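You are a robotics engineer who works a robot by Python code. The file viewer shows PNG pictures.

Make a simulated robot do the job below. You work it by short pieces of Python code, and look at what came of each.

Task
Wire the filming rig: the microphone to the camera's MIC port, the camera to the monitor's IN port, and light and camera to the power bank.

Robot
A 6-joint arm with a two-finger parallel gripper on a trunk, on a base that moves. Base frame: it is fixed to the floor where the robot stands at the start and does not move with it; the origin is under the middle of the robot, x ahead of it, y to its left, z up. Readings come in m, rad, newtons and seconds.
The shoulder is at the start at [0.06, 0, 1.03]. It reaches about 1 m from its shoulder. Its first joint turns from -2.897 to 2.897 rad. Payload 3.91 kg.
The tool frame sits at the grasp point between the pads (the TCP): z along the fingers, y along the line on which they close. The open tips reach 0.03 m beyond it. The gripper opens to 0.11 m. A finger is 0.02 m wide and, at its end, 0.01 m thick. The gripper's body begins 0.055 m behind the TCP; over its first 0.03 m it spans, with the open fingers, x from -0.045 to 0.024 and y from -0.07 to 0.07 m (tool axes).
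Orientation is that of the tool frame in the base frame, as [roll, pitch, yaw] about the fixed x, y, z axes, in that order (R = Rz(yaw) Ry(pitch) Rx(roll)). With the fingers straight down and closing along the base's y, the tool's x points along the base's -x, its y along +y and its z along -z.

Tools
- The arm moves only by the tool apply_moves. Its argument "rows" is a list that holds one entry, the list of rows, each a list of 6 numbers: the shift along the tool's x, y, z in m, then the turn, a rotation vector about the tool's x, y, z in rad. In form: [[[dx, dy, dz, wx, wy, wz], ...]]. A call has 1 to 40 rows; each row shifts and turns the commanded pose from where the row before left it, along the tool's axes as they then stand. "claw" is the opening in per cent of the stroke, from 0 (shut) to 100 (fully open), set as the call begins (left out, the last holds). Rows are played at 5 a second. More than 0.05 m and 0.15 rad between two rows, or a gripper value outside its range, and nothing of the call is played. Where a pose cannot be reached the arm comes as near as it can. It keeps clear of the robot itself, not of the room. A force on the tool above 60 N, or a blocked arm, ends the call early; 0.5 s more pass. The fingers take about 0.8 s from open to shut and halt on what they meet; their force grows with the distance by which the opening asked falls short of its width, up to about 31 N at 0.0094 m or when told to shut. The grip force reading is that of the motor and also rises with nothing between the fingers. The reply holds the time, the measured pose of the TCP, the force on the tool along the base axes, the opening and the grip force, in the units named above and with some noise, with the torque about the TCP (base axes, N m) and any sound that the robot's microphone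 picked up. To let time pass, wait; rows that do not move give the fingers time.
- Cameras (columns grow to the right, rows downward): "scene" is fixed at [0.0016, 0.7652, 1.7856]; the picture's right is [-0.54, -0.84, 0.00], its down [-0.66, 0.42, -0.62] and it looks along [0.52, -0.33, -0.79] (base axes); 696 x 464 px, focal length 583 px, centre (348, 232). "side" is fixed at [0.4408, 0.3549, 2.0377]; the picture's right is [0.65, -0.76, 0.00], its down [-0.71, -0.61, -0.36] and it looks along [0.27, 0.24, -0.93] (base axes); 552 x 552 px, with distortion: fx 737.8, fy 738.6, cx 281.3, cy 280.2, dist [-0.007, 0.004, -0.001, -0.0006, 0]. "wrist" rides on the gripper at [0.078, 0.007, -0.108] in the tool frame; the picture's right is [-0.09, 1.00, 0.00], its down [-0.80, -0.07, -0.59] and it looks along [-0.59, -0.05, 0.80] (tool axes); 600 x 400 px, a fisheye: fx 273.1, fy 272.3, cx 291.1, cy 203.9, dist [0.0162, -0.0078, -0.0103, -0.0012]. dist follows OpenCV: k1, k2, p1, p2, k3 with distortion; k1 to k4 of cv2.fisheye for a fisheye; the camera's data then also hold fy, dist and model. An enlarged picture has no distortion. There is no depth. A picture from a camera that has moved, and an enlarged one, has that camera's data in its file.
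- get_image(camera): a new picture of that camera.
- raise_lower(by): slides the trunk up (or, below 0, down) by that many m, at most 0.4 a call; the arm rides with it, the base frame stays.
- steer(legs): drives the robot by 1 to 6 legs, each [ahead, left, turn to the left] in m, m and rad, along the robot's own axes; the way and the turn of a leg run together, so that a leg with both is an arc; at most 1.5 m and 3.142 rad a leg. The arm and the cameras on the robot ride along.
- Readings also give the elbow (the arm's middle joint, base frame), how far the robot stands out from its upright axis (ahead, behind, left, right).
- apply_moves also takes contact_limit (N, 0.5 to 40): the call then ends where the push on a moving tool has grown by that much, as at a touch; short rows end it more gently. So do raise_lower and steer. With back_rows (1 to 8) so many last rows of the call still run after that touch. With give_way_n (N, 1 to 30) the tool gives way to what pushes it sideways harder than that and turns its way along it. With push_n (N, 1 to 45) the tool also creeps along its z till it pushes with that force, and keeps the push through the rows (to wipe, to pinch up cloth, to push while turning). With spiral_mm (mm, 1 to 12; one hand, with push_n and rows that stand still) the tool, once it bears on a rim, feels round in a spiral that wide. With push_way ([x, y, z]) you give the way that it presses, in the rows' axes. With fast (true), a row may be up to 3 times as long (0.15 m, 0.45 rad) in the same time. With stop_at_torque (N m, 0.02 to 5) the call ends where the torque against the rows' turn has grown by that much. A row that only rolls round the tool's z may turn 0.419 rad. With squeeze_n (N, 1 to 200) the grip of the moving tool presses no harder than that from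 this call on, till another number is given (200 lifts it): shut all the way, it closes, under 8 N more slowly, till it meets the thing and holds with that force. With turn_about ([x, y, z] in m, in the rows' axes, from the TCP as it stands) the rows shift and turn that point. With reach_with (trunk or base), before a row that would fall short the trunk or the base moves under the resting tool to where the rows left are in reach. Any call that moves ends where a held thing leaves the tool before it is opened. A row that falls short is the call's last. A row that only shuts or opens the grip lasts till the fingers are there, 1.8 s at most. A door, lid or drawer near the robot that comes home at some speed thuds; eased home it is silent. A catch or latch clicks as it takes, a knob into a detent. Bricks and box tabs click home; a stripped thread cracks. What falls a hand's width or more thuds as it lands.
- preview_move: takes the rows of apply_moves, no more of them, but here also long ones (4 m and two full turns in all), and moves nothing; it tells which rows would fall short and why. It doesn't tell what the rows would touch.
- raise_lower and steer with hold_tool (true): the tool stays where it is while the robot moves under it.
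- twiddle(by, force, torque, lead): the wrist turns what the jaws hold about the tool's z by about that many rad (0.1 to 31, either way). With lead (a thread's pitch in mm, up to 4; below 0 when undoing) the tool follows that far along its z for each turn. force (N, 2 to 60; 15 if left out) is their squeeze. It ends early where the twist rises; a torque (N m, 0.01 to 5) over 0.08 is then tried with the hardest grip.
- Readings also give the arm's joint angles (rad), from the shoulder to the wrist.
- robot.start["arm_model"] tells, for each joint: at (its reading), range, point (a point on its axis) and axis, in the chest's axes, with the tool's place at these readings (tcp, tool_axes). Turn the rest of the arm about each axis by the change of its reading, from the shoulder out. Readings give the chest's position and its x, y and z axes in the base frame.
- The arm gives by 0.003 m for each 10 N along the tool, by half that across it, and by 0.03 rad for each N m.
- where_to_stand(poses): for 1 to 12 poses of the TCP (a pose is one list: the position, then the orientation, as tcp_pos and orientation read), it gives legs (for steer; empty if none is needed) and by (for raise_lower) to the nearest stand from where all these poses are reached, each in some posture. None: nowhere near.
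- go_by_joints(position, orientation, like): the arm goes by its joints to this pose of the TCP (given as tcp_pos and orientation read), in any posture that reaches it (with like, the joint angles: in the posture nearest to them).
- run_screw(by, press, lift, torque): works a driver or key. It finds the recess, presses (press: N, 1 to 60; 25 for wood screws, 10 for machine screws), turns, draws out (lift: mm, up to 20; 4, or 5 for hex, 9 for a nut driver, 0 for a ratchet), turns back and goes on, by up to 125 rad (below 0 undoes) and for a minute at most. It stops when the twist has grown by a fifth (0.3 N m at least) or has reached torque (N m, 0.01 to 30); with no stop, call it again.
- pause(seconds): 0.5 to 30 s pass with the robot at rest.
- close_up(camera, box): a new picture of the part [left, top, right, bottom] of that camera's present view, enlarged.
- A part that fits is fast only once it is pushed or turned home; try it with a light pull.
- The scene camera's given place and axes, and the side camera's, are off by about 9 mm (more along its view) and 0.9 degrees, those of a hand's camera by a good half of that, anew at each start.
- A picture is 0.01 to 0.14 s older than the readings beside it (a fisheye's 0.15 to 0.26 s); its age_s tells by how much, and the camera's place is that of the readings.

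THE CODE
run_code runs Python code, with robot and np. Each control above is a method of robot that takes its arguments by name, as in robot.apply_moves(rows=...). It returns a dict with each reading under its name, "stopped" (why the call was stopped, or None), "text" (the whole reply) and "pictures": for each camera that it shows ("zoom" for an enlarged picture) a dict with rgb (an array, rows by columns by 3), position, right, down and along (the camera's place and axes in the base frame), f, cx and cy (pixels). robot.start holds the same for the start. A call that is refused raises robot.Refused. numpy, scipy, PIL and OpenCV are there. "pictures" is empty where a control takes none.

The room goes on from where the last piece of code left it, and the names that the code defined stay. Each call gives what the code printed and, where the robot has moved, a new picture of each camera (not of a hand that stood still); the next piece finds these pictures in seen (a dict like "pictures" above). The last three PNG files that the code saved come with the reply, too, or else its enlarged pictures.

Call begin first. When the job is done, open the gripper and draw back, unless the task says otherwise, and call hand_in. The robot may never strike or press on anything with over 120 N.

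Request:
begin()

```text
The code runs in /workdir/runs/start0.
clock: 0.0
tcp_pos: [0.5025, -0.0709, 1.1555]
orientation: [3.14, 0.001, -3.142]
ft_force: [0.5, -0.4, 0.2]
ft_torque: [0.0, 0.02, 0.05]
width: 0.1098
finger_force: 0.0
joint angles: [0.012, 0.328, 0.0, 1.36, 0.0, 1.452, -0.012]
elbow: [0.1475, -0.0033, 1.4509]
trunk travel left (down, up): [-0.445, 0.095]
robot x, y, heading: [-0.0029, 0.0031, -0.0]
stands out: [0.548, 0.28, 0.28, 0.28]
chest position: [0.0007, -0.0002, 1.0297]
chest axes: [[1.0, 0.0, -0.0008], [0.0, 1.0, 0.0001], [0.0008, -0.0001, 1.0]]
at 0 s; pictures: scene, wrist, side
```

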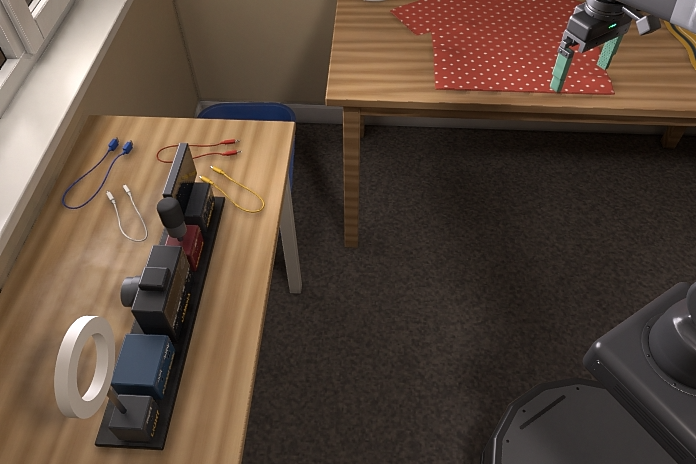

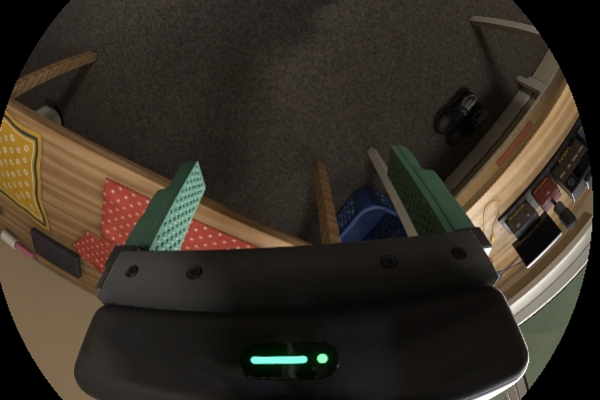

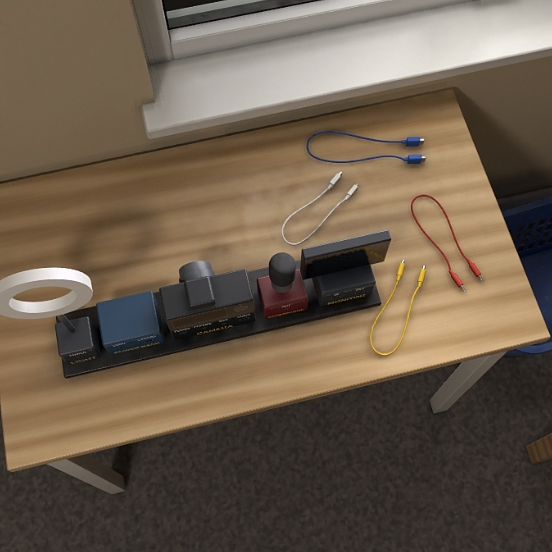

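```python
import numpy as np, cv2
from PIL import Image
print(robot.start.keys())
print(robot.start['arm_model'])
for k,v in robot.start['pictures'].items():
    print(k,{a:b for a,b in v.items() if a!='rgb'})
def save(im,name): Image.fromarray(im).save(name)
r=robot.close_up(camera='side',box=[40,240,230,400]); save(r['pictures']['zoom']['rgb'],'a.png'); print({a:b for a,b in r['pictures']['zoom'].items() if a!='rgb'}, r['pictures']['zoom']['rgb'].shape)
r=robot.close_up(camera='side',box=[220,220,410,380]); save(r['pictures']['zoom']['rgb'],'b.png')
r=robot.close_up(camera='side',box=[270,110,510,370]); save(r['pictures']['zoom']['rgb'],'c.png')
print(r['text'])
```

```text
dict_keys(['stopped', 'text', 'clock', 'tcp_pos', 'orientation', 'ft_force', 'ft_torque', 'width', 'finger_force', 'joint angles', 'elbow', 'trunk travel left (down, up)', 'robot x, y, heading', 'stands out', 'chest position', 'chest axes', 'pictures', 'arm_model'])
{'at': [0.01257, 0.32865, 0.0, 1.36031, -0.00017, 1.45264, -0.01257], 'range': [[-2.86234, 2.86234], [-1.46608, 2.05949], [0.0, 0.0], [0.03491, 2.6529], [-2.86234, 2.86234], [-2.00713, 2.00713], [-3.00197, 3.00197]], 'point': [[0.0594, 0.0001, -0.1798], [0.0592, 0.0001, 0.0002], [0.1008, -0.0004, 0.1223], [0.1504, -0.001, 0.4234], [0.2589, -0.0024, 0.3602], [0.5012, -0.0705, 0.3315], [0.5013, -0.0705, 0.2615]], 'axis': [[0.0008, -0.0001, -1.0], [0.0125, 0.9999, -0.0001], [0.0, 0.0, 0.0], [0.0125, 0.9999, -0.0001], [0.993, -0.0124, -0.1172], [0.0125, 0.9999, -0.0002], [0.0007, -0.0002, -1.0]], 'slides': [False, False, False, False, False, False, False], 'tcp': [0.5014, -0.0706, 0.1265], 'tool_axes': [[-1.0, 0.0, -0.0007], [0.0, 1.0, -0.0002], [0.0007, -0.0002, -1.0]]}
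scene {'position': array([1.6000e-03, 7.6520e-01, 1.7856e+00]), 'right': array([-0.5361, -0.8442,  0.    ]), 'down': array([-0.6635,  0.4214, -0.6182]), 'along': array([ 0.5219, -0.3314, -0.786 ]), 'f': 582.8, 'cx': 348.0, 'cy': 232.0, 'age_s': 0.066}
wrist {'position': array([ 0.4242, -0.0643,  1.2633]), 'right': array([8.720e-02, 9.962e-01, 4.000e-04]), 'down': array([ 0.8004, -0.0702,  0.5954]), 'along': array([ 0.5931, -0.0516, -0.8035]), 'f': 273.1, 'cx': 291.1, 'cy': 203.9, 'fy': 272.3, 'dist': array([ 0.0162, -0.0078, -0.0103, -0.0012]), 'model': 'fisheye', 'age_s': 0.228}
side {'position': array([0.4408, 0.3549, 2.0377]), 'right': array([ 0.6506, -0.7594,  0.    ]), 'down': array([-0.7081, -0.6066, -0.3614]), 'along': array([ 0.2745,  0.2351, -0.9324]), 'f': 737.8, 'cx': 281.3, 'cy': 280.2, 'fy': 738.6, 'dist': array([-0.007 ,  0.004 , -0.001 , -0.0006,  0.    ]), 'model': 'radial', 'age_s': 0.088}
{'position': array([0.4408, 0.3549, 2.0377]), 'right': array([ 0.6506, -0.7594,  0.    ]), 'down': array([-0.7081, -0.6066, -0.3614]), 'along': array([ 0.2745,  0.2351, -0.9324]), 'f': 2142.6, 'cx': 700.9, 'cy': 160.2, 'age_s': 0.088} (552, 552, 3)
2.12 times; it has an f, cx and cy of its own
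at 0 s; pictures: a.png, b.png, c.png
```

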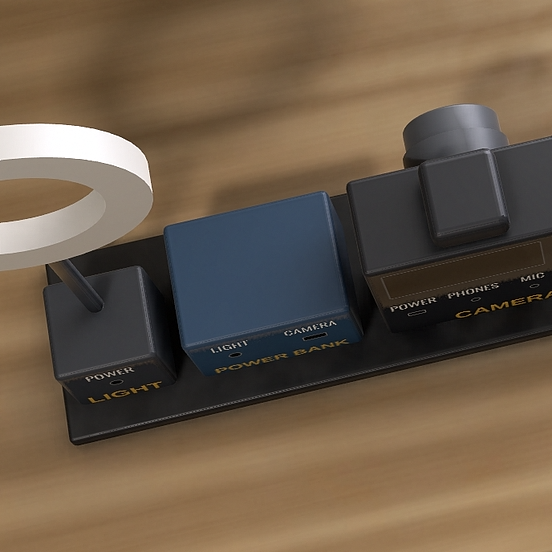

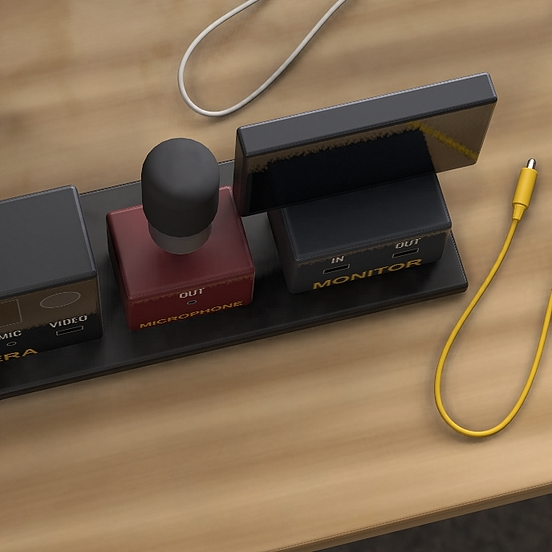

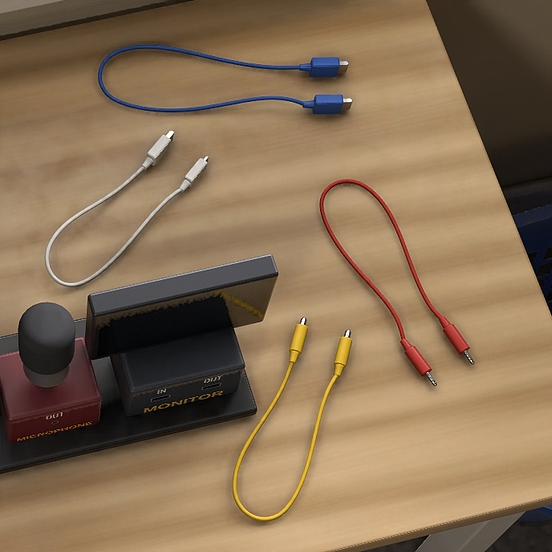

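```python
Z={}
def zoom(cam,box,name):
    r=robot.close_up(camera=cam,box=box); z=r['pictures']['zoom']; save(z['rgb'],name+'.png'); Z[name]=z; return z
zoom('side',[305,155,375,225],'a')
zoom('side',[380,115,450,185],'b')
zoom('side',[385,220,495,330],'c')
```

```text
at 0 s; pictures: a.png, b.png, c.png
```

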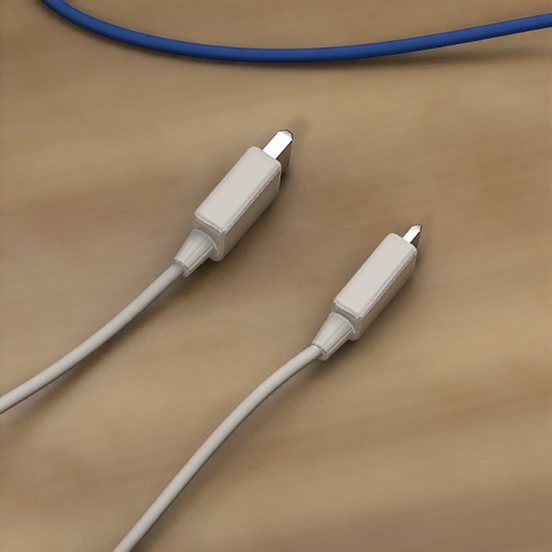

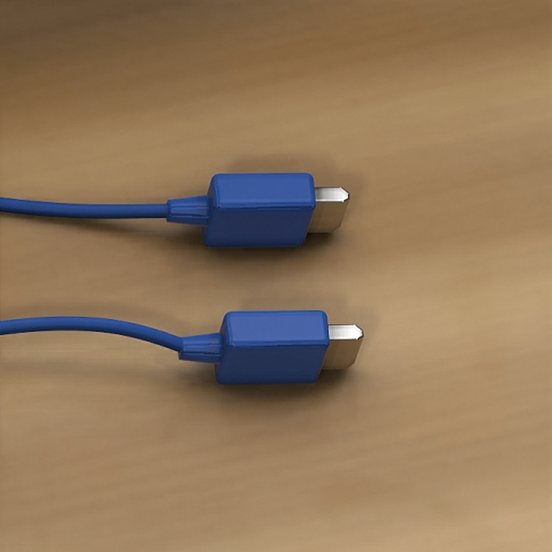

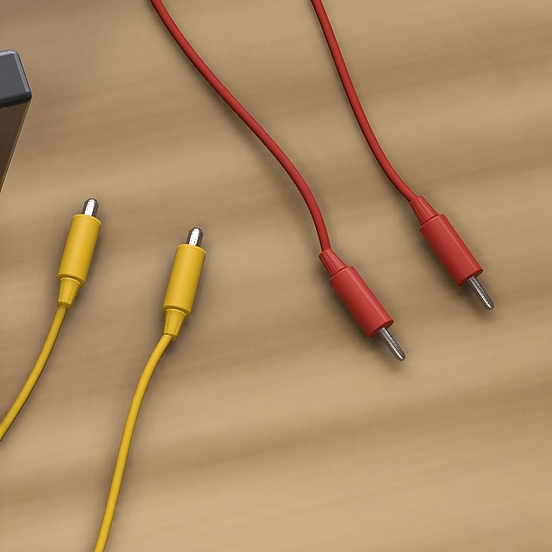

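```python
def ray(c,u,v):
    m=c.get('model'); f=c['f']; fy=c.get('fy',f)
    if m=='fisheye':
        K=np.array([[f,0,c['cx']],[0,fy,c['cy']],[0,0,1.]])
        x,y=(u-c['cx'])/f,(v-c['cy'])/fy
        td=np.hypot(x,y); t=td; k=c['dist']
        for _ in range(20):
            t=td/(1+k[0]*t**2+k[1]*t**4+k[2]*t**6+k[3]*t**8)
        s=np.sin(t)/max(td,1e-9)
        d=np.array([x*s,y*s,np.cos(t)])
    elif m=='radial':
        K=np.array([[f,0,c['cx']],[0,fy,c['cy']],[0,0,1.]])
        p=cv2.undistortPoints(np.array([[[u,v]]],float),K,np.array(c['dist']))[0,0]; d=np.array([p[0],p[1],1])
    else:
        d=np.array([(u-c['cx'])/f,(v-c['cy'])/fy,1])
    w=d[0]*np.array(c['right'])+d[1]*np.array(c['down'])+d[2]*np.array(c['along'])
    return np.array(c['position']),w/np.linalg.norm(w)
def proj(c,P):
    d=np.array(P)-c['position']; x,y,z=d@c['right'],d@c['down'],d@c['along']
    f=c['f']; fy=c.get('fy',f)
    if c.get('model')=='fisheye':
        r=np.hypot(x,y); t=np.arctan2(r,z); k=c['dist']; td=t*(1+k[0]*t**2+k[1]*t**4+k[2]*t**6+k[3]*t**8)
        return np.array([c['cx']+f*td*x/r,c['cy']+fy*td*y/r])
    return np.array([c['cx']+f*x/z,c['cy']+fy*y/z])
def tri(*rays):
    A=np.zeros((3,3));b=np.zeros(3)
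    for o,d in rays:
        M=np.eye(3)-np.outer(d,d);A+=M;b+=M@o
    P=np.linalg.solve(A,b)
    return P,[round(float(np.linalg.norm(np.cross(P-o,d))),4) for o,d in rays]
def onz(c,u,v,z):
    o,d=ray(c,u,v); return o+d*(z-o[2])/d[2]
np.set_printoptions(precision=4,suppress=True)
S0=robot.start['pictures']
sc,sd=S0['scene'],S0['side']
for n,a,b in [('table corner near R',(295,122),(549,340)),('table corner far R',(89,116),(454,88)),('blue1',(113,145),(413,141)),('blue2',(128,147),(414,159)),('red',(230,142),(476,270)),('base corner',(163,449),(65,376)),('base corner R',(225,198),(381,303)),('mic',(168,207),(282,264))]:
    print(n,tri(ray(sc,*a),ray(sd,*b)))
zoom('scene',[90,120,270,250],'a')
zoom('scene',[120,170,240,350],'b')
zoom('scene',[80,320,220,460],'c')
```

```text
table corner near R (array([1.0491, 0.2469, 0.7675]), [0.0142, 0.0142])
table corner far R (array([1.3896, 0.695 , 0.7465]), [0.0099, 0.0099])
blue1 (array([1.2174, 0.6782, 0.7695]), [0.0107, 0.0107])
blue2 (array([1.1808, 0.6499, 0.7777]), [0.0105, 0.0105])
red (array([1.0746, 0.4235, 0.7652]), [0.012, 0.012])
base corner (array([0.4351, 0.8498, 0.7814]), [0.0095, 0.0095])
base corner R (array([0.9051, 0.5166, 0.7705]), [0.0108, 0.0108])
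mic (array([0.7927, 0.6586, 0.9376]), [0.01, 0.01])
at 0 s; pictures: a.png, b.png, c.png
```

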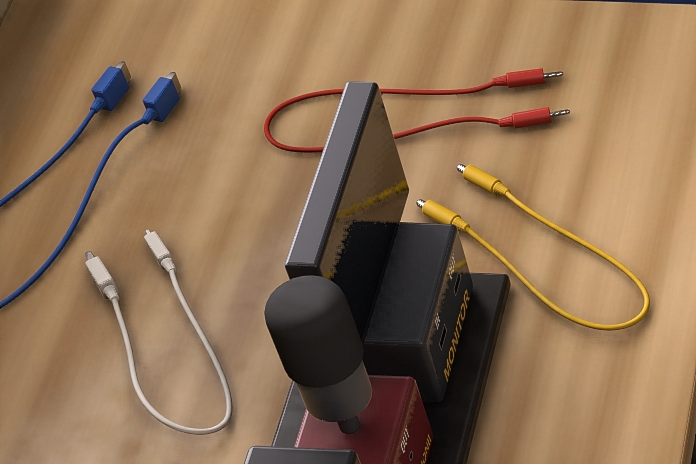

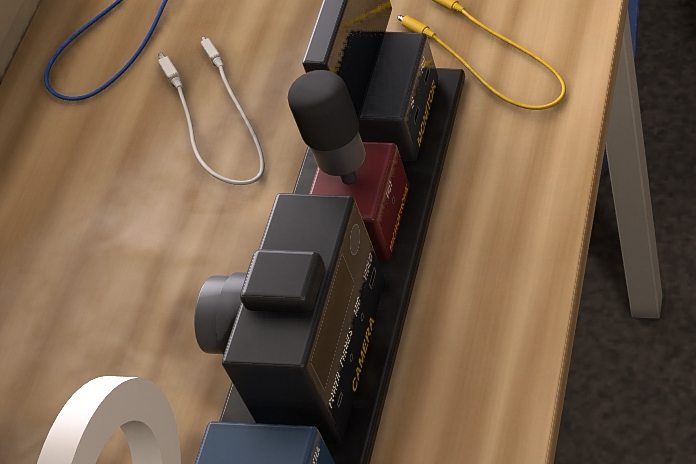

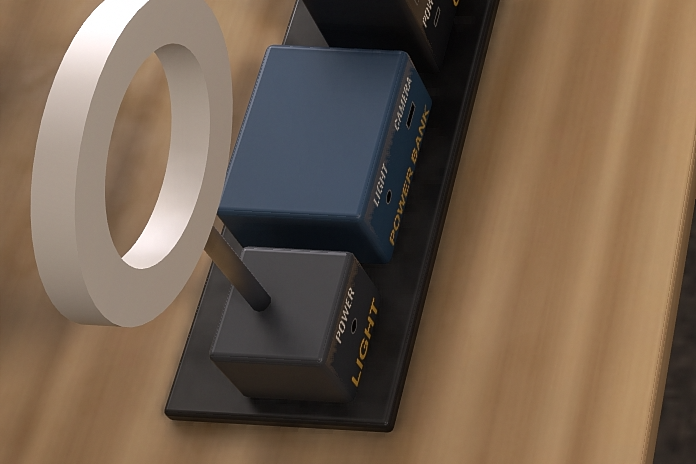

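```python
U=np.array([0.816,-0.578,0]);U/=np.linalg.norm(U);N=np.array([-U[1],U[0],0])
def un(P): return np.array([P@U,P@N,P[2]])
for n,a,z in [('other leg',(351,247),0),('other corner',(327,104),0.74),('other edge',(690,112),0.74),('leg',(295,293),0),('basket',(293,110),0.25),('base ctr',(560,440),0.25)]:
    P=onz(sc,*a,z);print(n,P,un(P))
for n,a,z in [('leg L',(120,492),0),('leg R',(437,412),0),('otherleg',(540,480),0),('corner L',(9,469),0.76),('corner R',(549,340),0.76),('far R',(454,88),0.76)]:
    P=onz(sd,*a,z);print(n,P,un(P))
zoom('side',[160,290,260,350],'a')
zoom('side',[310,260,380,320],'b')
zoom('side',[60,320,170,380],'c')
```

```text
other leg [ 1.1195  0.0418 -0.    ] [ 0.8894  0.6812 -0.    ]
other corner [1.1062 0.1324 0.74  ] [0.8262 0.7474 0.74  ]
other edge [ 0.5475 -0.6849  0.74  ] [ 0.8427 -0.2424  0.74  ]
leg [ 1.0536  0.3233 -0.    ] [ 0.6729  0.8728 -0.    ]
basket [ 1.6654 -0.0298  0.25  ] [1.3762 0.9382 0.25  ]
base ctr [0.139  0.0206 0.25  ] [0.1015 0.0972 0.25  ]
leg L [0.3007 0.8013 0.    ] [-0.2178  0.8277  0.    ]
leg R [1.0242 0.2858 0.    ] [0.6705 0.8252 0.    ]
otherleg [ 1.056  -0.0335  0.    ] [0.8811 0.583  0.    ]
corner L [0.2573 0.804  0.76  ] [-0.2548  0.8048  0.76  ]
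corner R [1.0432 0.2351 0.76  ] [0.7154 0.7948 0.76  ]
far R [1.3723 0.6827 0.76  ] [0.7253 1.3503 0.76  ]
at 0 s; pictures: a.png, b.png, c.png
```

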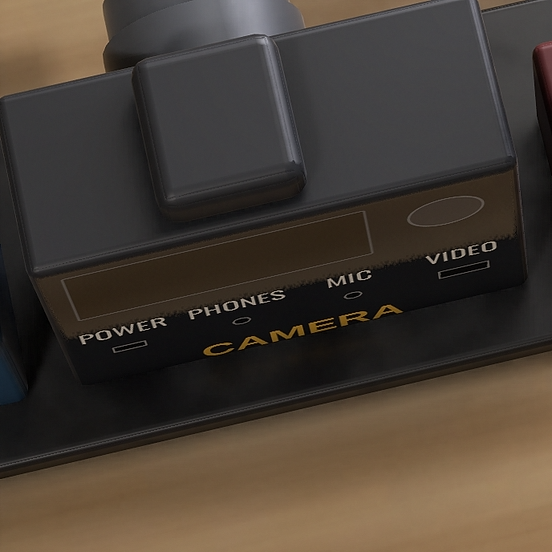

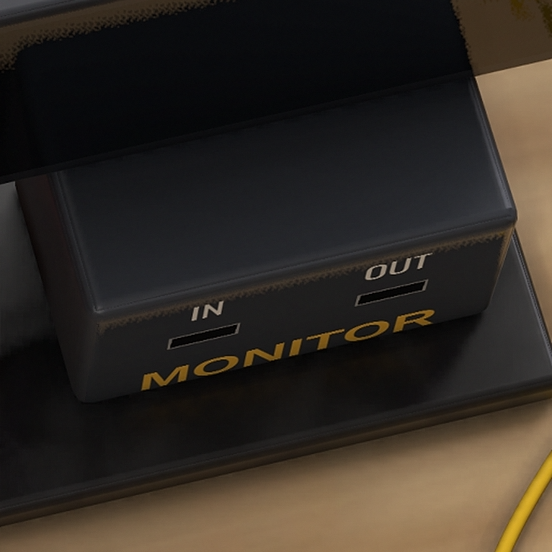

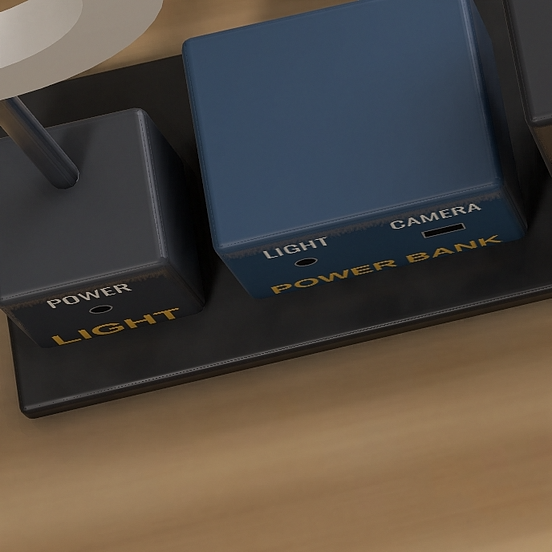

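```python
from scipy.spatial.transform import Rotation as Rot
def show(r):
    print({k:r[k] for k in r if k not in('pictures','text','chest axes','arm_model')})
r=robot.steer(legs=[[0,0,0.955],[0.42,-0.30,0]])
print(r['text'])
```

```text
clock: 5.7
tcp_pos: [0.8253, 0.54, 1.1559]
orientation: [3.142, -0.002, -2.171]
ft_force: [0.8, -0.2, 0.0]
ft_torque: [0.03, 0.0, 0.0]
width: 0.1098
finger_force: 0.0
joint angles: [0.012, 0.33, 0.0, 1.36, 0.0, 1.454, -0.012]
elbow: [0.5658, 0.2896, 1.4529]
trunk travel left (down, up): [-0.445, 0.095]
robot x, y, heading: [0.4825, 0.1644, 0.97]
stands out: [0.549, 0.28, 0.28, 0.28]
chest position: [0.4823, 0.1659, 1.0288]
chest axes: [[0.5655, 0.8248, -0.0008], [-0.8248, 0.5655, 0.0001], [0.0006, 0.0006, 1.0]]
at 6 s; pictures: scene, wrist, side
```

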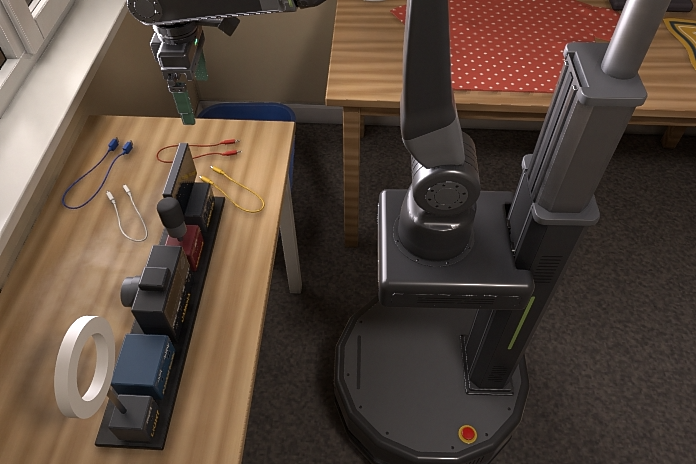

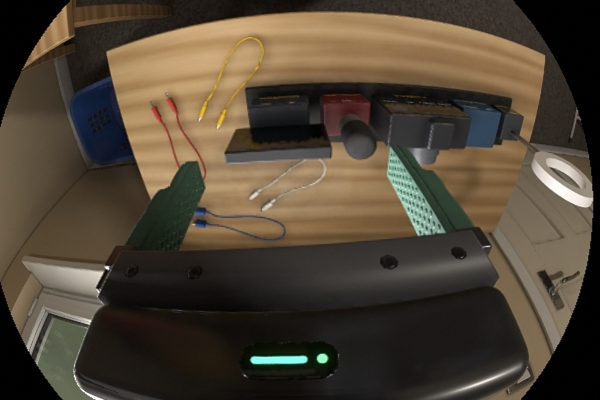

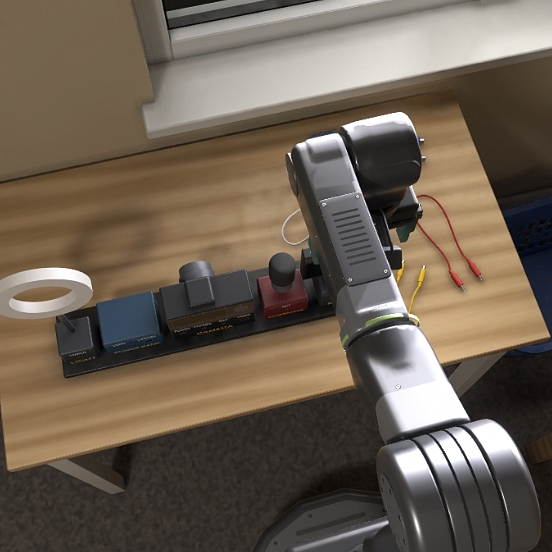

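```python
Zv=np.array([0,0,1.]); T=np.stack([U,N,Zv],1)  # table->base
def W(p): return T@np.array(p,float)
def ori(yaw=0,tilt=0,roll=0):
    y,t=np.radians(yaw),np.radians(tilt)
    f=np.cos(y)*N-np.sin(y)*U
    z=f*np.sin(t)-Zv*np.cos(t); x=-f*np.cos(t)-Zv*np.sin(t)
    R=np.stack([x,np.cross(z,x),z],1)
    return Rot.from_rotvec(f*np.radians(roll)).as_matrix()@R
last=r
def pose(r=None):
    r=r or last
    return np.array(r['tcp_pos']),Rot.from_euler('xyz',r['orientation']).as_matrix()
def mkrows(p0,R0,p1,R1,step=0.03,astep=0.12,nmin=1):
    rv=Rot.from_matrix(R0.T@R1).as_rotvec()
    n=int(max(nmin,np.ceil(np.linalg.norm(p1-p0)/step),np.ceil(np.linalg.norm(rv)/astep)))
    rows=[];R=R0.copy()
    for i in range(n):
        rows.append(list(map(float,R.T@(p1-p0)/n))+list(map(float,rv/n)))
        R=R@Rot.from_rotvec(rv/n).as_matrix()
    return rows
def st(r=None):
    r=r or last; p,R=pose(r)
    print('t',r['clock'],'tcp',un(p),'F',un(np.array(r['ft_force'])).round(1),'Tq',un(np.array(r['ft_torque'])).round(2),'w',r['width'],'ff',r['finger_force'],'stop',r['stopped'])
def am(rows,**kw):
    global last
    last=robot.apply_moves(rows=[rows],**kw); return last
def go(p1,R1=None,step=0.03,astep=0.12,quiet=False,**kw):
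    p0,R0=pose()
    if R1 is None: R1=R0
    rows=mkrows(p0,R0,W(p1),R1,step,astep)
    for i in range(0,len(rows),40):
        r=am(rows[i:i+40],**kw)
        if r['stopped']: break
    if not quiet:
        st(); p,R=pose(); print('   err',(un(p)-p1)*1000,np.degrees(Rot.from_matrix(R@R1.T).as_rotvec()@T).round(2))
    return r
def prev(p1,R1):
    p0,R0=pose(); rows=mkrows(p0,R0,W(p1),R1,0.1,0.3)
    print(robot.preview_move(rows=[rows])['text'])
prev([0.3,0.86,1.0],ori(0,40))
prev([0.15,0.89,0.88],ori(0,45))
```

```text
would fall short: row 3 (row 3: the arm can't take that pose from this posture; short by 0.017 m and 0.07 rad; the last pose is in reach with the trunk moved by -0.05 m; with reach_with the robot looks for a place from which the rows are in reach)
every row is in reach
at 6 s; pictures: scene, wrist, side
```

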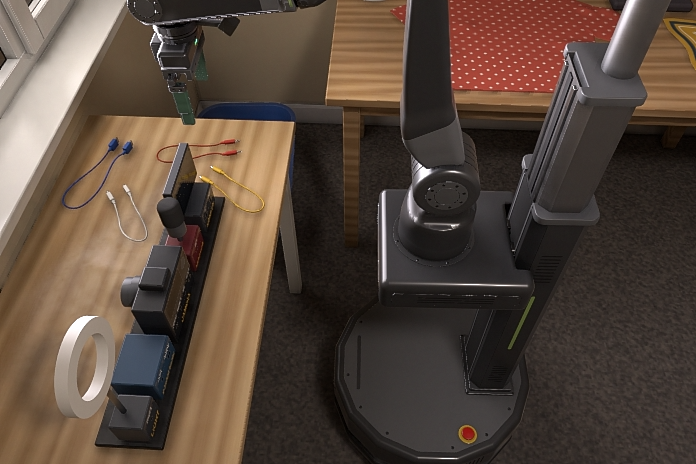

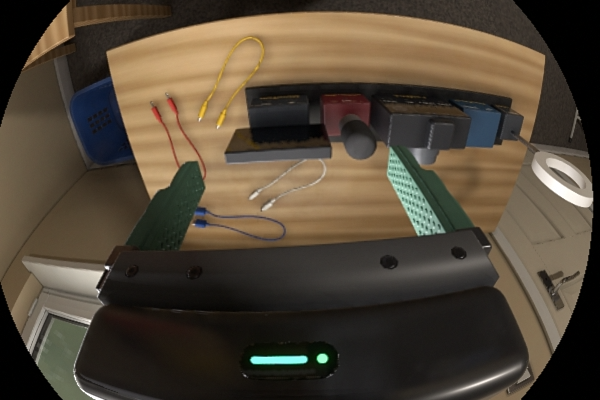

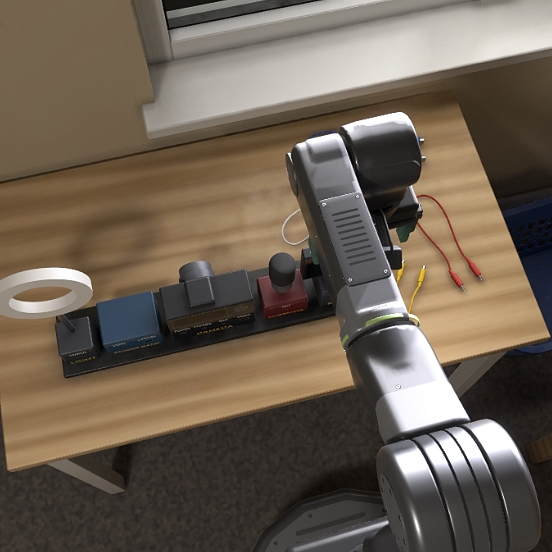

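```python
AM=robot.start['arm_model']
idx=[0,1,3,4,5,6]
q0=np.array(AM['at'])[idx]; pts=np.array(AM['point'])[idx]; axs=np.array(AM['axis'])[idx]; rng=np.array(AM['range'])[idx]
axs=axs/np.linalg.norm(axs,axis=1)[:,None]
def fk(q):
    R=np.eye(3);t=np.zeros(3);P=[]
    for i in range(6):
        P.append(R@pts[i]+t)
        Ri=Rot.from_rotvec(axs[i]*(q[i]-q0[i])).as_matrix()
        t=t+R@(pts[i]-Ri@pts[i]);R=R@Ri
    return R@np.array(AM['tcp'])+t,R@np.array(AM['tool_axes']).T,P
from scipy.optimize import least_squares
def ik(p,R,chest,head=0,qi=None):
    # chest in table coords, head = yaw wrt N (deg)
    h=np.radians(head);f=np.cos(h)*N-np.sin(h)*U
    C=np.stack([f,np.cross(Zv,f),Zv],1)
    pl=C.T@(W(p)-W(chest));Rl=C.T@R
    def res(q):
        a,B,_=fk(q);return np.r_[a-pl,0.3*Rot.from_matrix(B@Rl.T).as_rotvec()]
    s=least_squares(res,q0 if qi is None else qi,bounds=(rng[:,0],rng[:,1]))
    return s.x,np.linalg.norm(s.fun)
print(un(np.array(last['chest position'])))
for ch in [(0.2,0.3,1.03),(0.2,0.3,0.85),(0.2,0.2,0.85),(0.2,0.3,0.75)]:
  for tilt in (30,45):
    for u in (-0.1,0.15,0.4):
        q,e=ik([u,0.93,0.83],ori(0,tilt),ch);print(ch,tilt,u,q.round(2),round(e,4))
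```

```text
[0.2977 0.4142 1.0288]
(0.2, 0.3, 1.03) 30 -0.1 [-0.63  1.02  1.5  -1.03  0.35  1.57] 0.0
(0.2, 0.3, 1.03) 30 0.15 [ 0.02  0.91  1.69 -2.86 -0.02  2.84] 0.0019
(0.2, 0.3, 1.03) 30 0.4 [ 0.29  0.94  1.44  0.52  0.29 -0.76] 0.0
(0.2, 0.3, 1.03) 45 -0.1 [-0.55  1.04  1.62 -2.07  0.44  2.53] 0.0
(0.2, 0.3, 1.03) 45 0.15 [-0.24  0.93  1.66  0.66 -0.28 -0.47] 0.0
(0.2, 0.3, 1.03) 45 0.4 [ 0.45  0.95  1.48  1.62  0.31 -1.95] 0.0
(0.2, 0.3, 0.85) 30 -0.1 [-0.67  0.73  1.36 -0.51  0.69  1.01] 0.0
(0.2, 0.3, 0.85) 30 0.15 [-0.24  0.57  1.61 -0.27  0.47  0.45] 0.0
(0.2, 0.3, 0.85) 30 0.4 [ 0.28  0.63  1.41  0.24  0.61 -0.44] 0.0
(0.2, 0.3, 0.85) 45 -0.1 [-0.66  0.72  1.59 -1.23  0.47  1.69] 0.0
(0.2, 0.3, 0.85) 45 0.15 [ 0.02  0.55  1.78 -2.75 -0.03  2.73] 0.0016
(0.2, 0.3, 0.85) 45 0.4 [ 0.33  0.6   1.49  0.69  0.37 -0.89] 0.0
(0.2, 0.2, 0.85) 30 -0.1 [-0.58  0.91  1.   -0.39  0.82  0.79] 0.0
(0.2, 0.2, 0.85) 30 0.15 [-0.2   0.76  1.26 -0.17  0.62  0.31] 0.0
(0.2, 0.2, 0.85) 30 0.4 [ 0.23  0.81  1.09  0.17  0.74 -0.33] 0.0
(0.2, 0.2, 0.85) 45 -0.1 [-0.58  0.88  1.26 -0.94  0.5   1.31] 0.0
(0.2, 0.2, 0.85) 45 0.15 [-0.17  0.73  1.53 -0.88  0.16  0.99] 0.0
(0.2, 0.2, 0.85) 45 0.4 [ 0.26  0.77  1.22  0.46  0.42 -0.61] 0.0
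(0.2, 0.3, 0.75) 30 -0.1 [-0.68  0.63  1.21 -0.4   0.92  0.86] 0.0
(0.2, 0.3, 0.75) 30 0.15 [-0.24  0.44  1.46 -0.18  0.74  0.34] 0.0
(0.2, 0.3, 0.75) 30 0.4 [ 0.28  0.52  1.28  0.18  0.85 -0.37] 0.0
(0.2, 0.3, 0.75) 45 -0.1 [-0.7   0.59  1.44 -0.86  0.64  1.28] 0.0
(0.2, 0.3, 0.75) 45 0.15 [-0.25  0.4   1.69 -0.56  0.33  0.71] 0.0
(0.2, 0.3, 0.75) 45 0.4 [ 0.31  0.46  1.42  0.43  0.55 -0.6 ] 0.0
at 6 s; pictures: none, as the robot has not moved
```

```python
for n,a in [('wA',(336,178)),('wC',(352,191)),('b1',(413,141)),('b2',(414,159)),('r1',(457,280)),('r2',(476,270)),('y1',(401,270)),('y2',(421,275))]:
    print(n,un(onz(sd,*a,0.765)))
print('monitor top',un(tri(ray(sc,184,144),ray(sd,387,233))[0]), un(tri(ray(sc,168,194),ray(sd,302,250))[0]))
for p,y,t in [([0.50,1.20,1.05],0,0),([0.50,1.20,0.92],0,0),([0.58,1.26,0.90],0,0),([0.58,1.26,0.79],0,0),([0.58,1.26,0.79],0,15)]:
    print(ik(p,ori(y,t),(0.298,0.414,1.03)))
```

```text
wA [0.4307 1.2043 0.765 ]
wC [0.4531 1.1693 0.765 ]
b1 [0.6024 1.2474 0.765 ]
b2 [0.5917 1.2077 0.765 ]
r1 [0.5904 0.9439 0.765 ]
r2 [0.6313 0.9542 0.765 ]
y1 [0.4958 0.9883 0.765 ]
y2 [0.5288 0.9696 0.765 ]
monitor top [0.4498 1.0097 0.928 ] [0.3047 1.01   0.9321]
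(array([ 0.1848,  1.2376,  0.0948, -0.0001,  1.81  , -0.1848]), np.float64(1.8606472247598152e-09))
(array([ 0.1848,  1.2749,  0.3765, -0.0001,  1.4909, -0.1848]), np.float64(2.7180618377604217e-09))
(array([ 0.2614,  1.4655,  0.0349, -0.0068,  1.5672, -0.2617]), np.float64(0.03987664451178757))
(array([ 0.2617,  1.5996,  0.0349, -0.0065,  1.4374, -0.2611]), np.float64(0.03775008322162821))
(array([ 0.2844,  1.5778,  0.0901,  0.0771,  1.2237, -0.3015]), np.float64(2.7372808891431233e-10))
at 6 s; pictures: none, as the robot has not moved
```

```python
def base_un():
    x,y,h=last['robot x, y, heading']; return un(np.array([x,y,0]))[:2],h-np.arctan2(N[1],N[0])
def drive(u,n,head=0,**kw):
    global last
    x,y,h=last['robot x, y, heading']; d=W([u,n,0])[:2]-[x,y]
    a=d@[np.cos(h),np.sin(h)];l=d@[-np.sin(h),np.cos(h)]
    t=np.arctan2(N[1],N[0])+np.radians(head)-h
    legs=[[float(a),float(l),0]]
    if abs(t)>0.03: legs.append([0,0,float(t)])
    last=robot.steer(legs=legs,**kw); print('base',base_un(),last['stopped']); st()
drive(0.42,0.50)
go([0.52,1.24,1.12],ori(0,0))
go([0.52,1.24,0.93],ori(0,0))
print(last['joint angles'])
```

```text
base (array([0.4145, 0.502 ]), np.float64(0.015500610601174691)) None
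t 7.3 tcp [0.4793 1.006  1.156 ] F [0.4 0.5 0. ] Tq [-0.   -0.06  0.  ] w 0.1098 ff 0.1 stop None
t 10.2 tcp [0.5204 1.2411 1.1185] F [-0.5 -0.7 -0.3] Tq [-0.02 -0.03  0.  ] w 0.1098 ff 0.1 stop None
   err [ 0.3516  1.1052 -1.5   ] [-0.17  0.09 -0.17]
t 12.0 tcp [0.5211 1.2389 0.9287] F [ 0.2 -0.2  0.1] Tq [0.   0.03 0.02] w 0.1098 ff 0.1 stop None
   err [ 1.052  -1.0946 -1.3   ] [-0.17  0.09 -0.17]
[0.075, 1.056, 0.0, 0.801, 0.002, 1.285, -0.059]
at 12 s; pictures: scene, wrist, side
```

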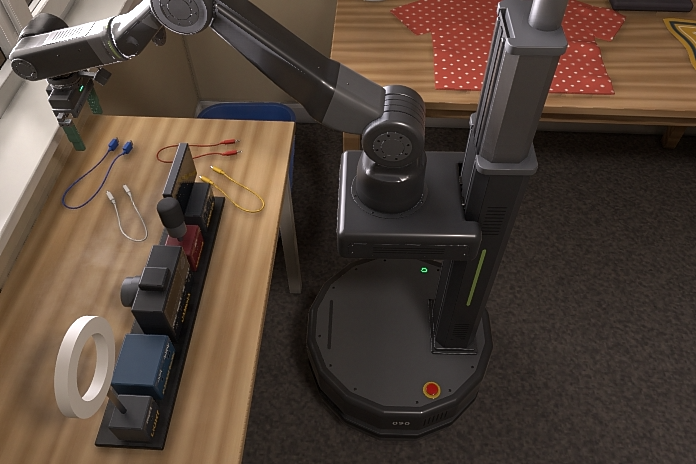

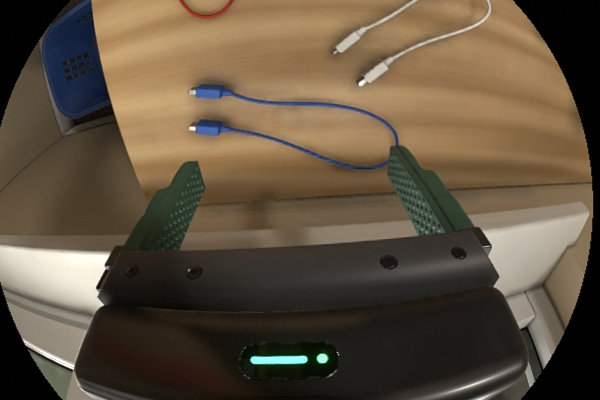

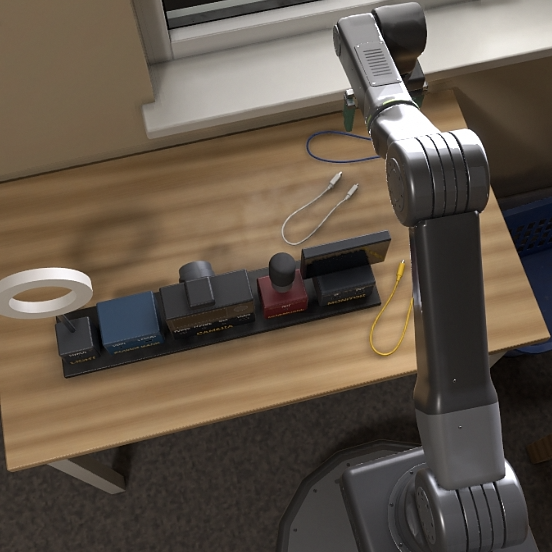

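```python
V={}
def wview():
    r=robot.get_image(camera='wrist'); return r['pictures']['wrist']
def wz(name,P=None,half=45,px=None,cam='wrist',sv=True):
    c=robot.get_image(camera=cam)['pictures'][cam]
    H,Wd=c['rgb'].shape[:2]
    u,v=proj(c,W(P)) if px is None else px
    hw=half*Wd/H
    u=np.clip(u,hw,Wd-hw);v=np.clip(v,half,H-half)
    r=robot.close_up(camera=cam,box=[int(round(u-hw)),int(round(v-half)),int(round(u+hw)),int(round(v+half))])
    z=r['pictures']['zoom']; z['tcp']=pose(); z['cam']=cam; z['full']={k:c[k] for k in ('position','right','down','along')}
    V[name]=z
    if sv: save(z['rgb'],name+'.png')
    return z
z=wz('b1',px=(210,110),half=34); print({a:b for a,b in z.items() if a!='rgb'},z['rgb'].shape)
z=wz('w1',px=(362,58),half=36)
w=wview()
print(un(tri(ray(sd,147,137),ray(w,582,208))[0]),tri(ray(sd,147,137),ray(w,582,208))[1])
```

```text
{'position': array([1.0905, 0.6495, 1.0369]), 'right': array([-0.7609,  0.649 ,  0.0021]), 'down': array([0.5239, 0.6123, 0.592 ]), 'along': array([ 0.3829,  0.4516, -0.8059]), 'f': 1313.2, 'cx': 747.6, 'cy': 810.1, 'age_s': 0.233, 'tcp': (array([1.1413, 0.7098, 0.9287]), array([[-0.5804, -0.8143, -0.003 ],
       [-0.8143,  0.5804, -0.0015],
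       [ 0.003 ,  0.0016, -1.    ]])), 'cam': 'wrist', 'full': {'position': array([1.0905, 0.6495, 1.0369]), 'right': array([-0.7609,  0.649 ,  0.0021]), 'down': array([0.5239, 0.6123, 0.592 ]), 'along': array([ 0.3829,  0.4516, -0.8059])}} (600, 600, 3)
[0.094  1.3373 0.8494] [0.0061, 0.0061]
at 12 s; pictures: b1.png, w1.png
```

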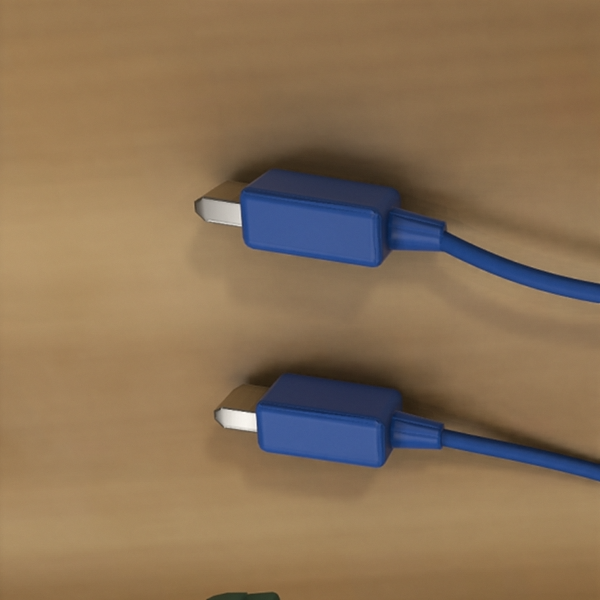

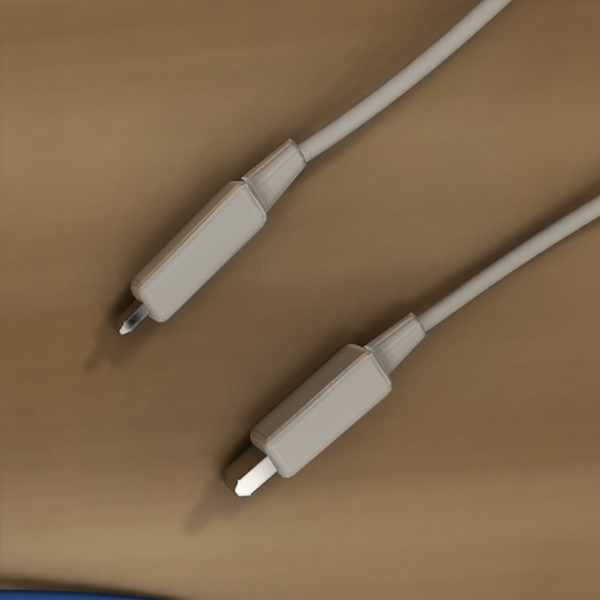

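```python
def settle(n=6):
    # average pose readings at rest
    global last
    Ps=[];Rs=[]
    for i in range(n):
        r=robot.pause(seconds=0.5); p,R=pose(r); Ps.append(p);Rs.append(R)
    last=r
    return np.array(Ps),Rot.from_matrix(np.array(Rs))
Ps,Rs=settle(6); print(Ps.std(0),np.degrees((Rs*Rs.mean().inv()).as_rotvec().std(0)))
for i in range(3):
    g=robot.get_image(camera='wrist'); print(g.keys(), g['pictures']['wrist']['position'],g['pictures']['wrist']['along'])
go([0.60,1.20,0.91],ori(90,0)); robot.pause(seconds=0.5)
wz('b2',[0.597,1.228,0.765],34); wz('w2',[0.442,1.187,0.765],34)
for t in (30,45): print(ik([0.63,1.21,0.86],ori(90,t),(0.4145,0.502,1.03)))
```

```text
[0. 0. 0.] [0. 0. 0.]
dict_keys(['stopped', 'text', 'taken', 'pictures']) [1.0905 0.6496 1.0372] [ 0.3831  0.4517 -0.8058]
dict_keys(['stopped', 'text', 'taken', 'pictures']) [1.0905 0.6496 1.0372] [ 0.3831  0.4517 -0.8058]
dict_keys(['stopped', 'text', 'taken', 'pictures']) [1.0905 0.6496 1.0372] [ 0.3831  0.4517 -0.8058]
t 18.2 tcp [0.5994 1.2024 0.9111] F [0.  0.6 0.3] Tq [ 0.01 -0.03 -0.01] w 0.1098 ff 0.0 stop None
   err [-0.613   2.3611  1.1   ] [0.26 0.   0.42]
(array([ 0.3762,  1.2597,  0.5777,  0.4841,  1.5204, -2.0252]), np.float64(3.4633628155789315e-08))
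(array([ 0.4404,  1.3521,  0.4368,  0.7023,  1.713 , -2.0392]), np.float64(7.358578040078938e-09))
at 19 s; pictures: scene, wrist, side, b2.png, w2.png
```

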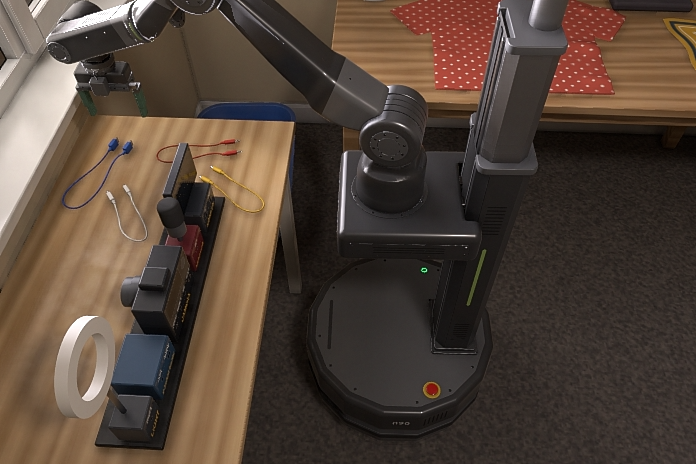

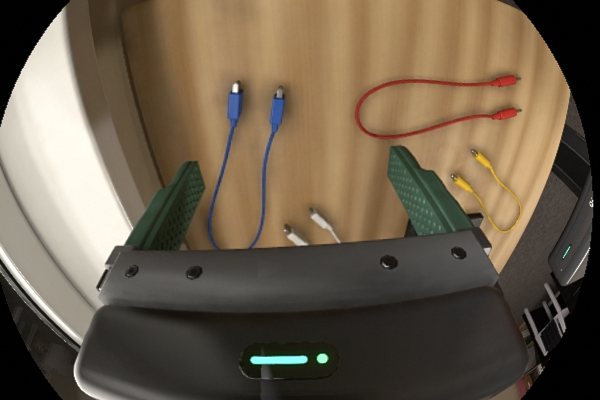

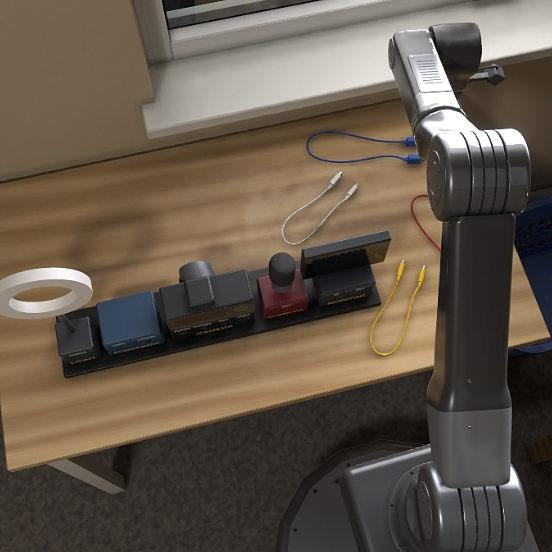

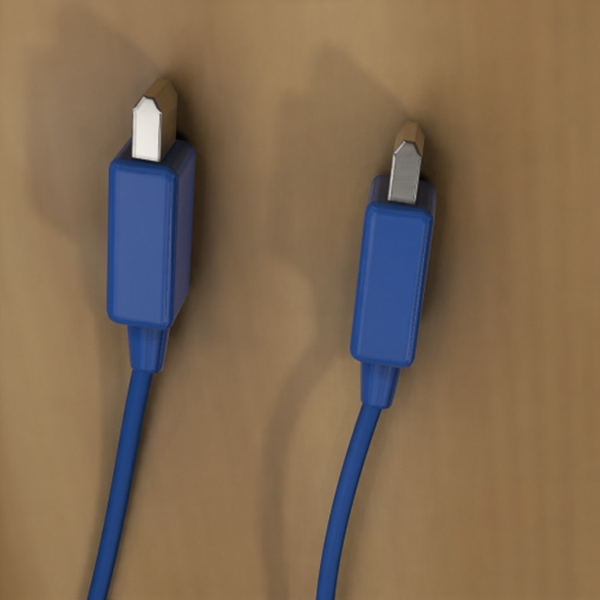

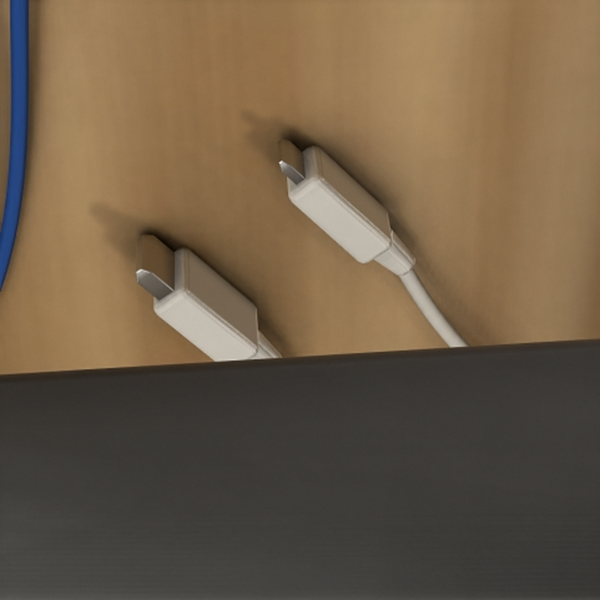

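```python
go([0.62,1.21,0.86],ori(90,35)); robot.pause(seconds=0.5)
wz('b3',[0.597,1.228,0.765],42); wz('w3',[0.442,1.187,0.765],34)
go([0.55,1.21,0.95],ori(0,0))
go([0.50,1.21,0.91],ori(-80,0)); robot.pause(seconds=0.5)
wz('b4',[0.597,1.228,0.765],34,sv=False); wz('w4',[0.442,1.187,0.765],38)
```

```text
t 20.5 tcp [0.619  1.2072 0.859 ] F [-0.7  0.1  0.5] Tq [-0.01 -0.01  0.  ] w 0.1098 ff 0.0 stop None
   err [-0.9944 -2.8108 -1.    ] [ 0.03  0.01 -0.23]
t 24.2 tcp [0.5499 1.2122 0.9505] F [-0.1  0.9  0. ] Tq [0. 0. 0.] w 0.1098 ff 0.1 stop None
   err [-0.0845  2.1704  0.5   ] [-0.11 -0.32  0.01]
t 26.9 tcp [0.5005 1.2074 0.9099] F [-0.4 -0.5  0. ] Tq [ 0.02 -0.05 -0.04] w 0.1098 ff 0.1 stop None
   err [ 0.4678 -2.5864 -0.1   ] [-0.15 -0.03  0.24]
at 27 s; pictures: scene, wrist, side, b3.png, w3.png, w4.png
```

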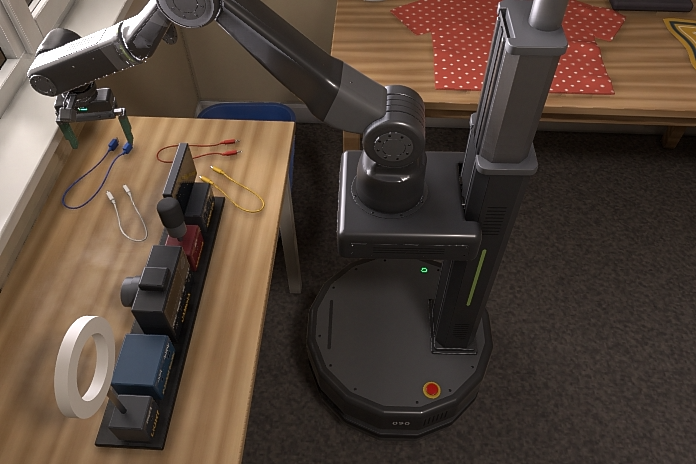

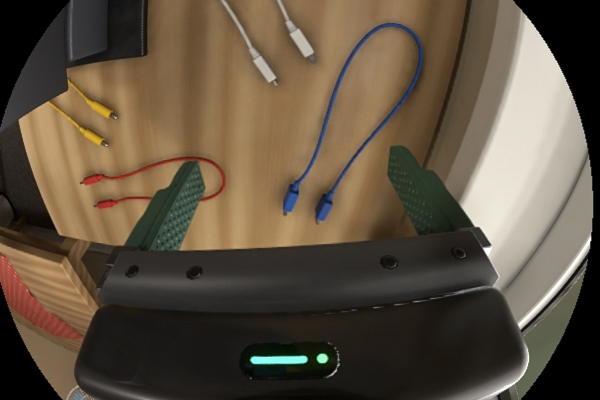

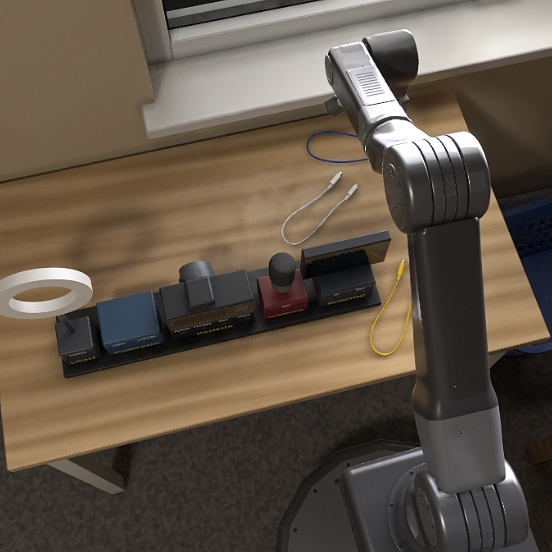

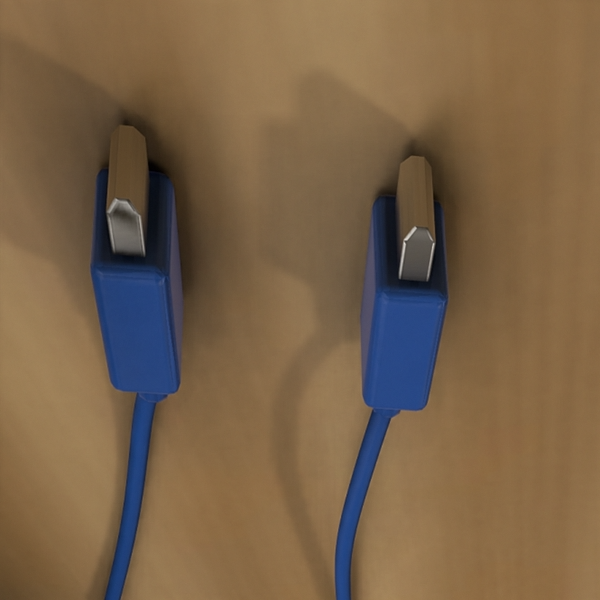

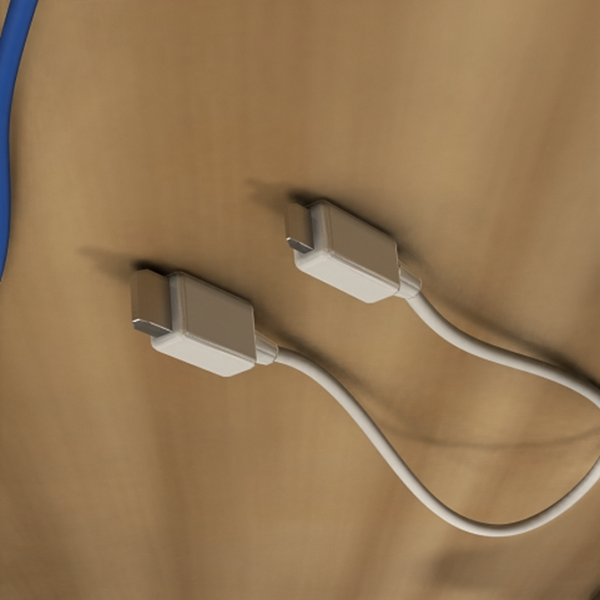

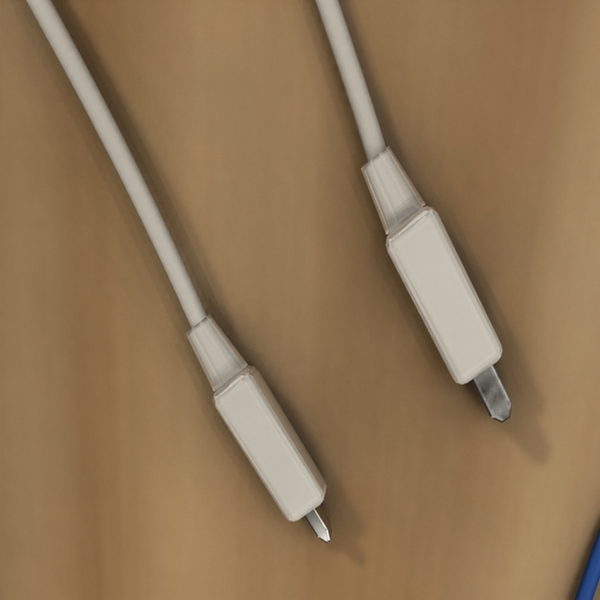

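```python
go([0.48,1.15,1.10],ori(0,0))
go([0.42,1.02,1.12],ori(0,0))
drive(0.20,0.30)
last=robot.raise_lower(by=-0.27,hold_tool=True); st(); print(last['joint angles'],last['chest position'])
prev([0.30,0.90,0.88],ori(0,30))
Image.fromarray(V['b4']['rgb']).save('b4.png')
```

```text
t 30.2 tcp [0.481  1.1498 1.1016] F [0.2 0.4 0. ] Tq [-0.02 -0.02  0.01] w 0.1098 ff 0.0 stop None
   err [ 0.9546 -0.1569  1.6   ] [ 0.23 -0.03 -0.11]
t 31.6 tcp [0.4203 1.0212 1.1175] F [0.3 0.6 0.6] Tq [ 0.01  0.03 -0.01] w 0.1098 ff 0.0 stop None
   err [ 0.3342  1.2444 -2.5   ] [-0.06  0.32  0.29]
base (array([0.2003, 0.2965]), np.float64(0.007500610601174684)) None
t 33.7 tcp [0.2098 0.8171 1.1191] F [ 0.7 -0.1 -0.6] Tq [-0.03  0.   -0.02] w 0.1098 ff 0.1 stop None
t 37.3 tcp [0.2089 0.8155 1.1184] F [0.5 0.1 0.1] Tq [0.02 0.05 0.  ] w 0.1098 ff 0.1 stop None
[-0.113, 0.351, 0.0, 0.845, 0.007, 1.944, 0.127] [0.337, 0.1263, 0.8174]
every row is in reach
at 37 s; pictures: scene, wrist, side, b4.png
```

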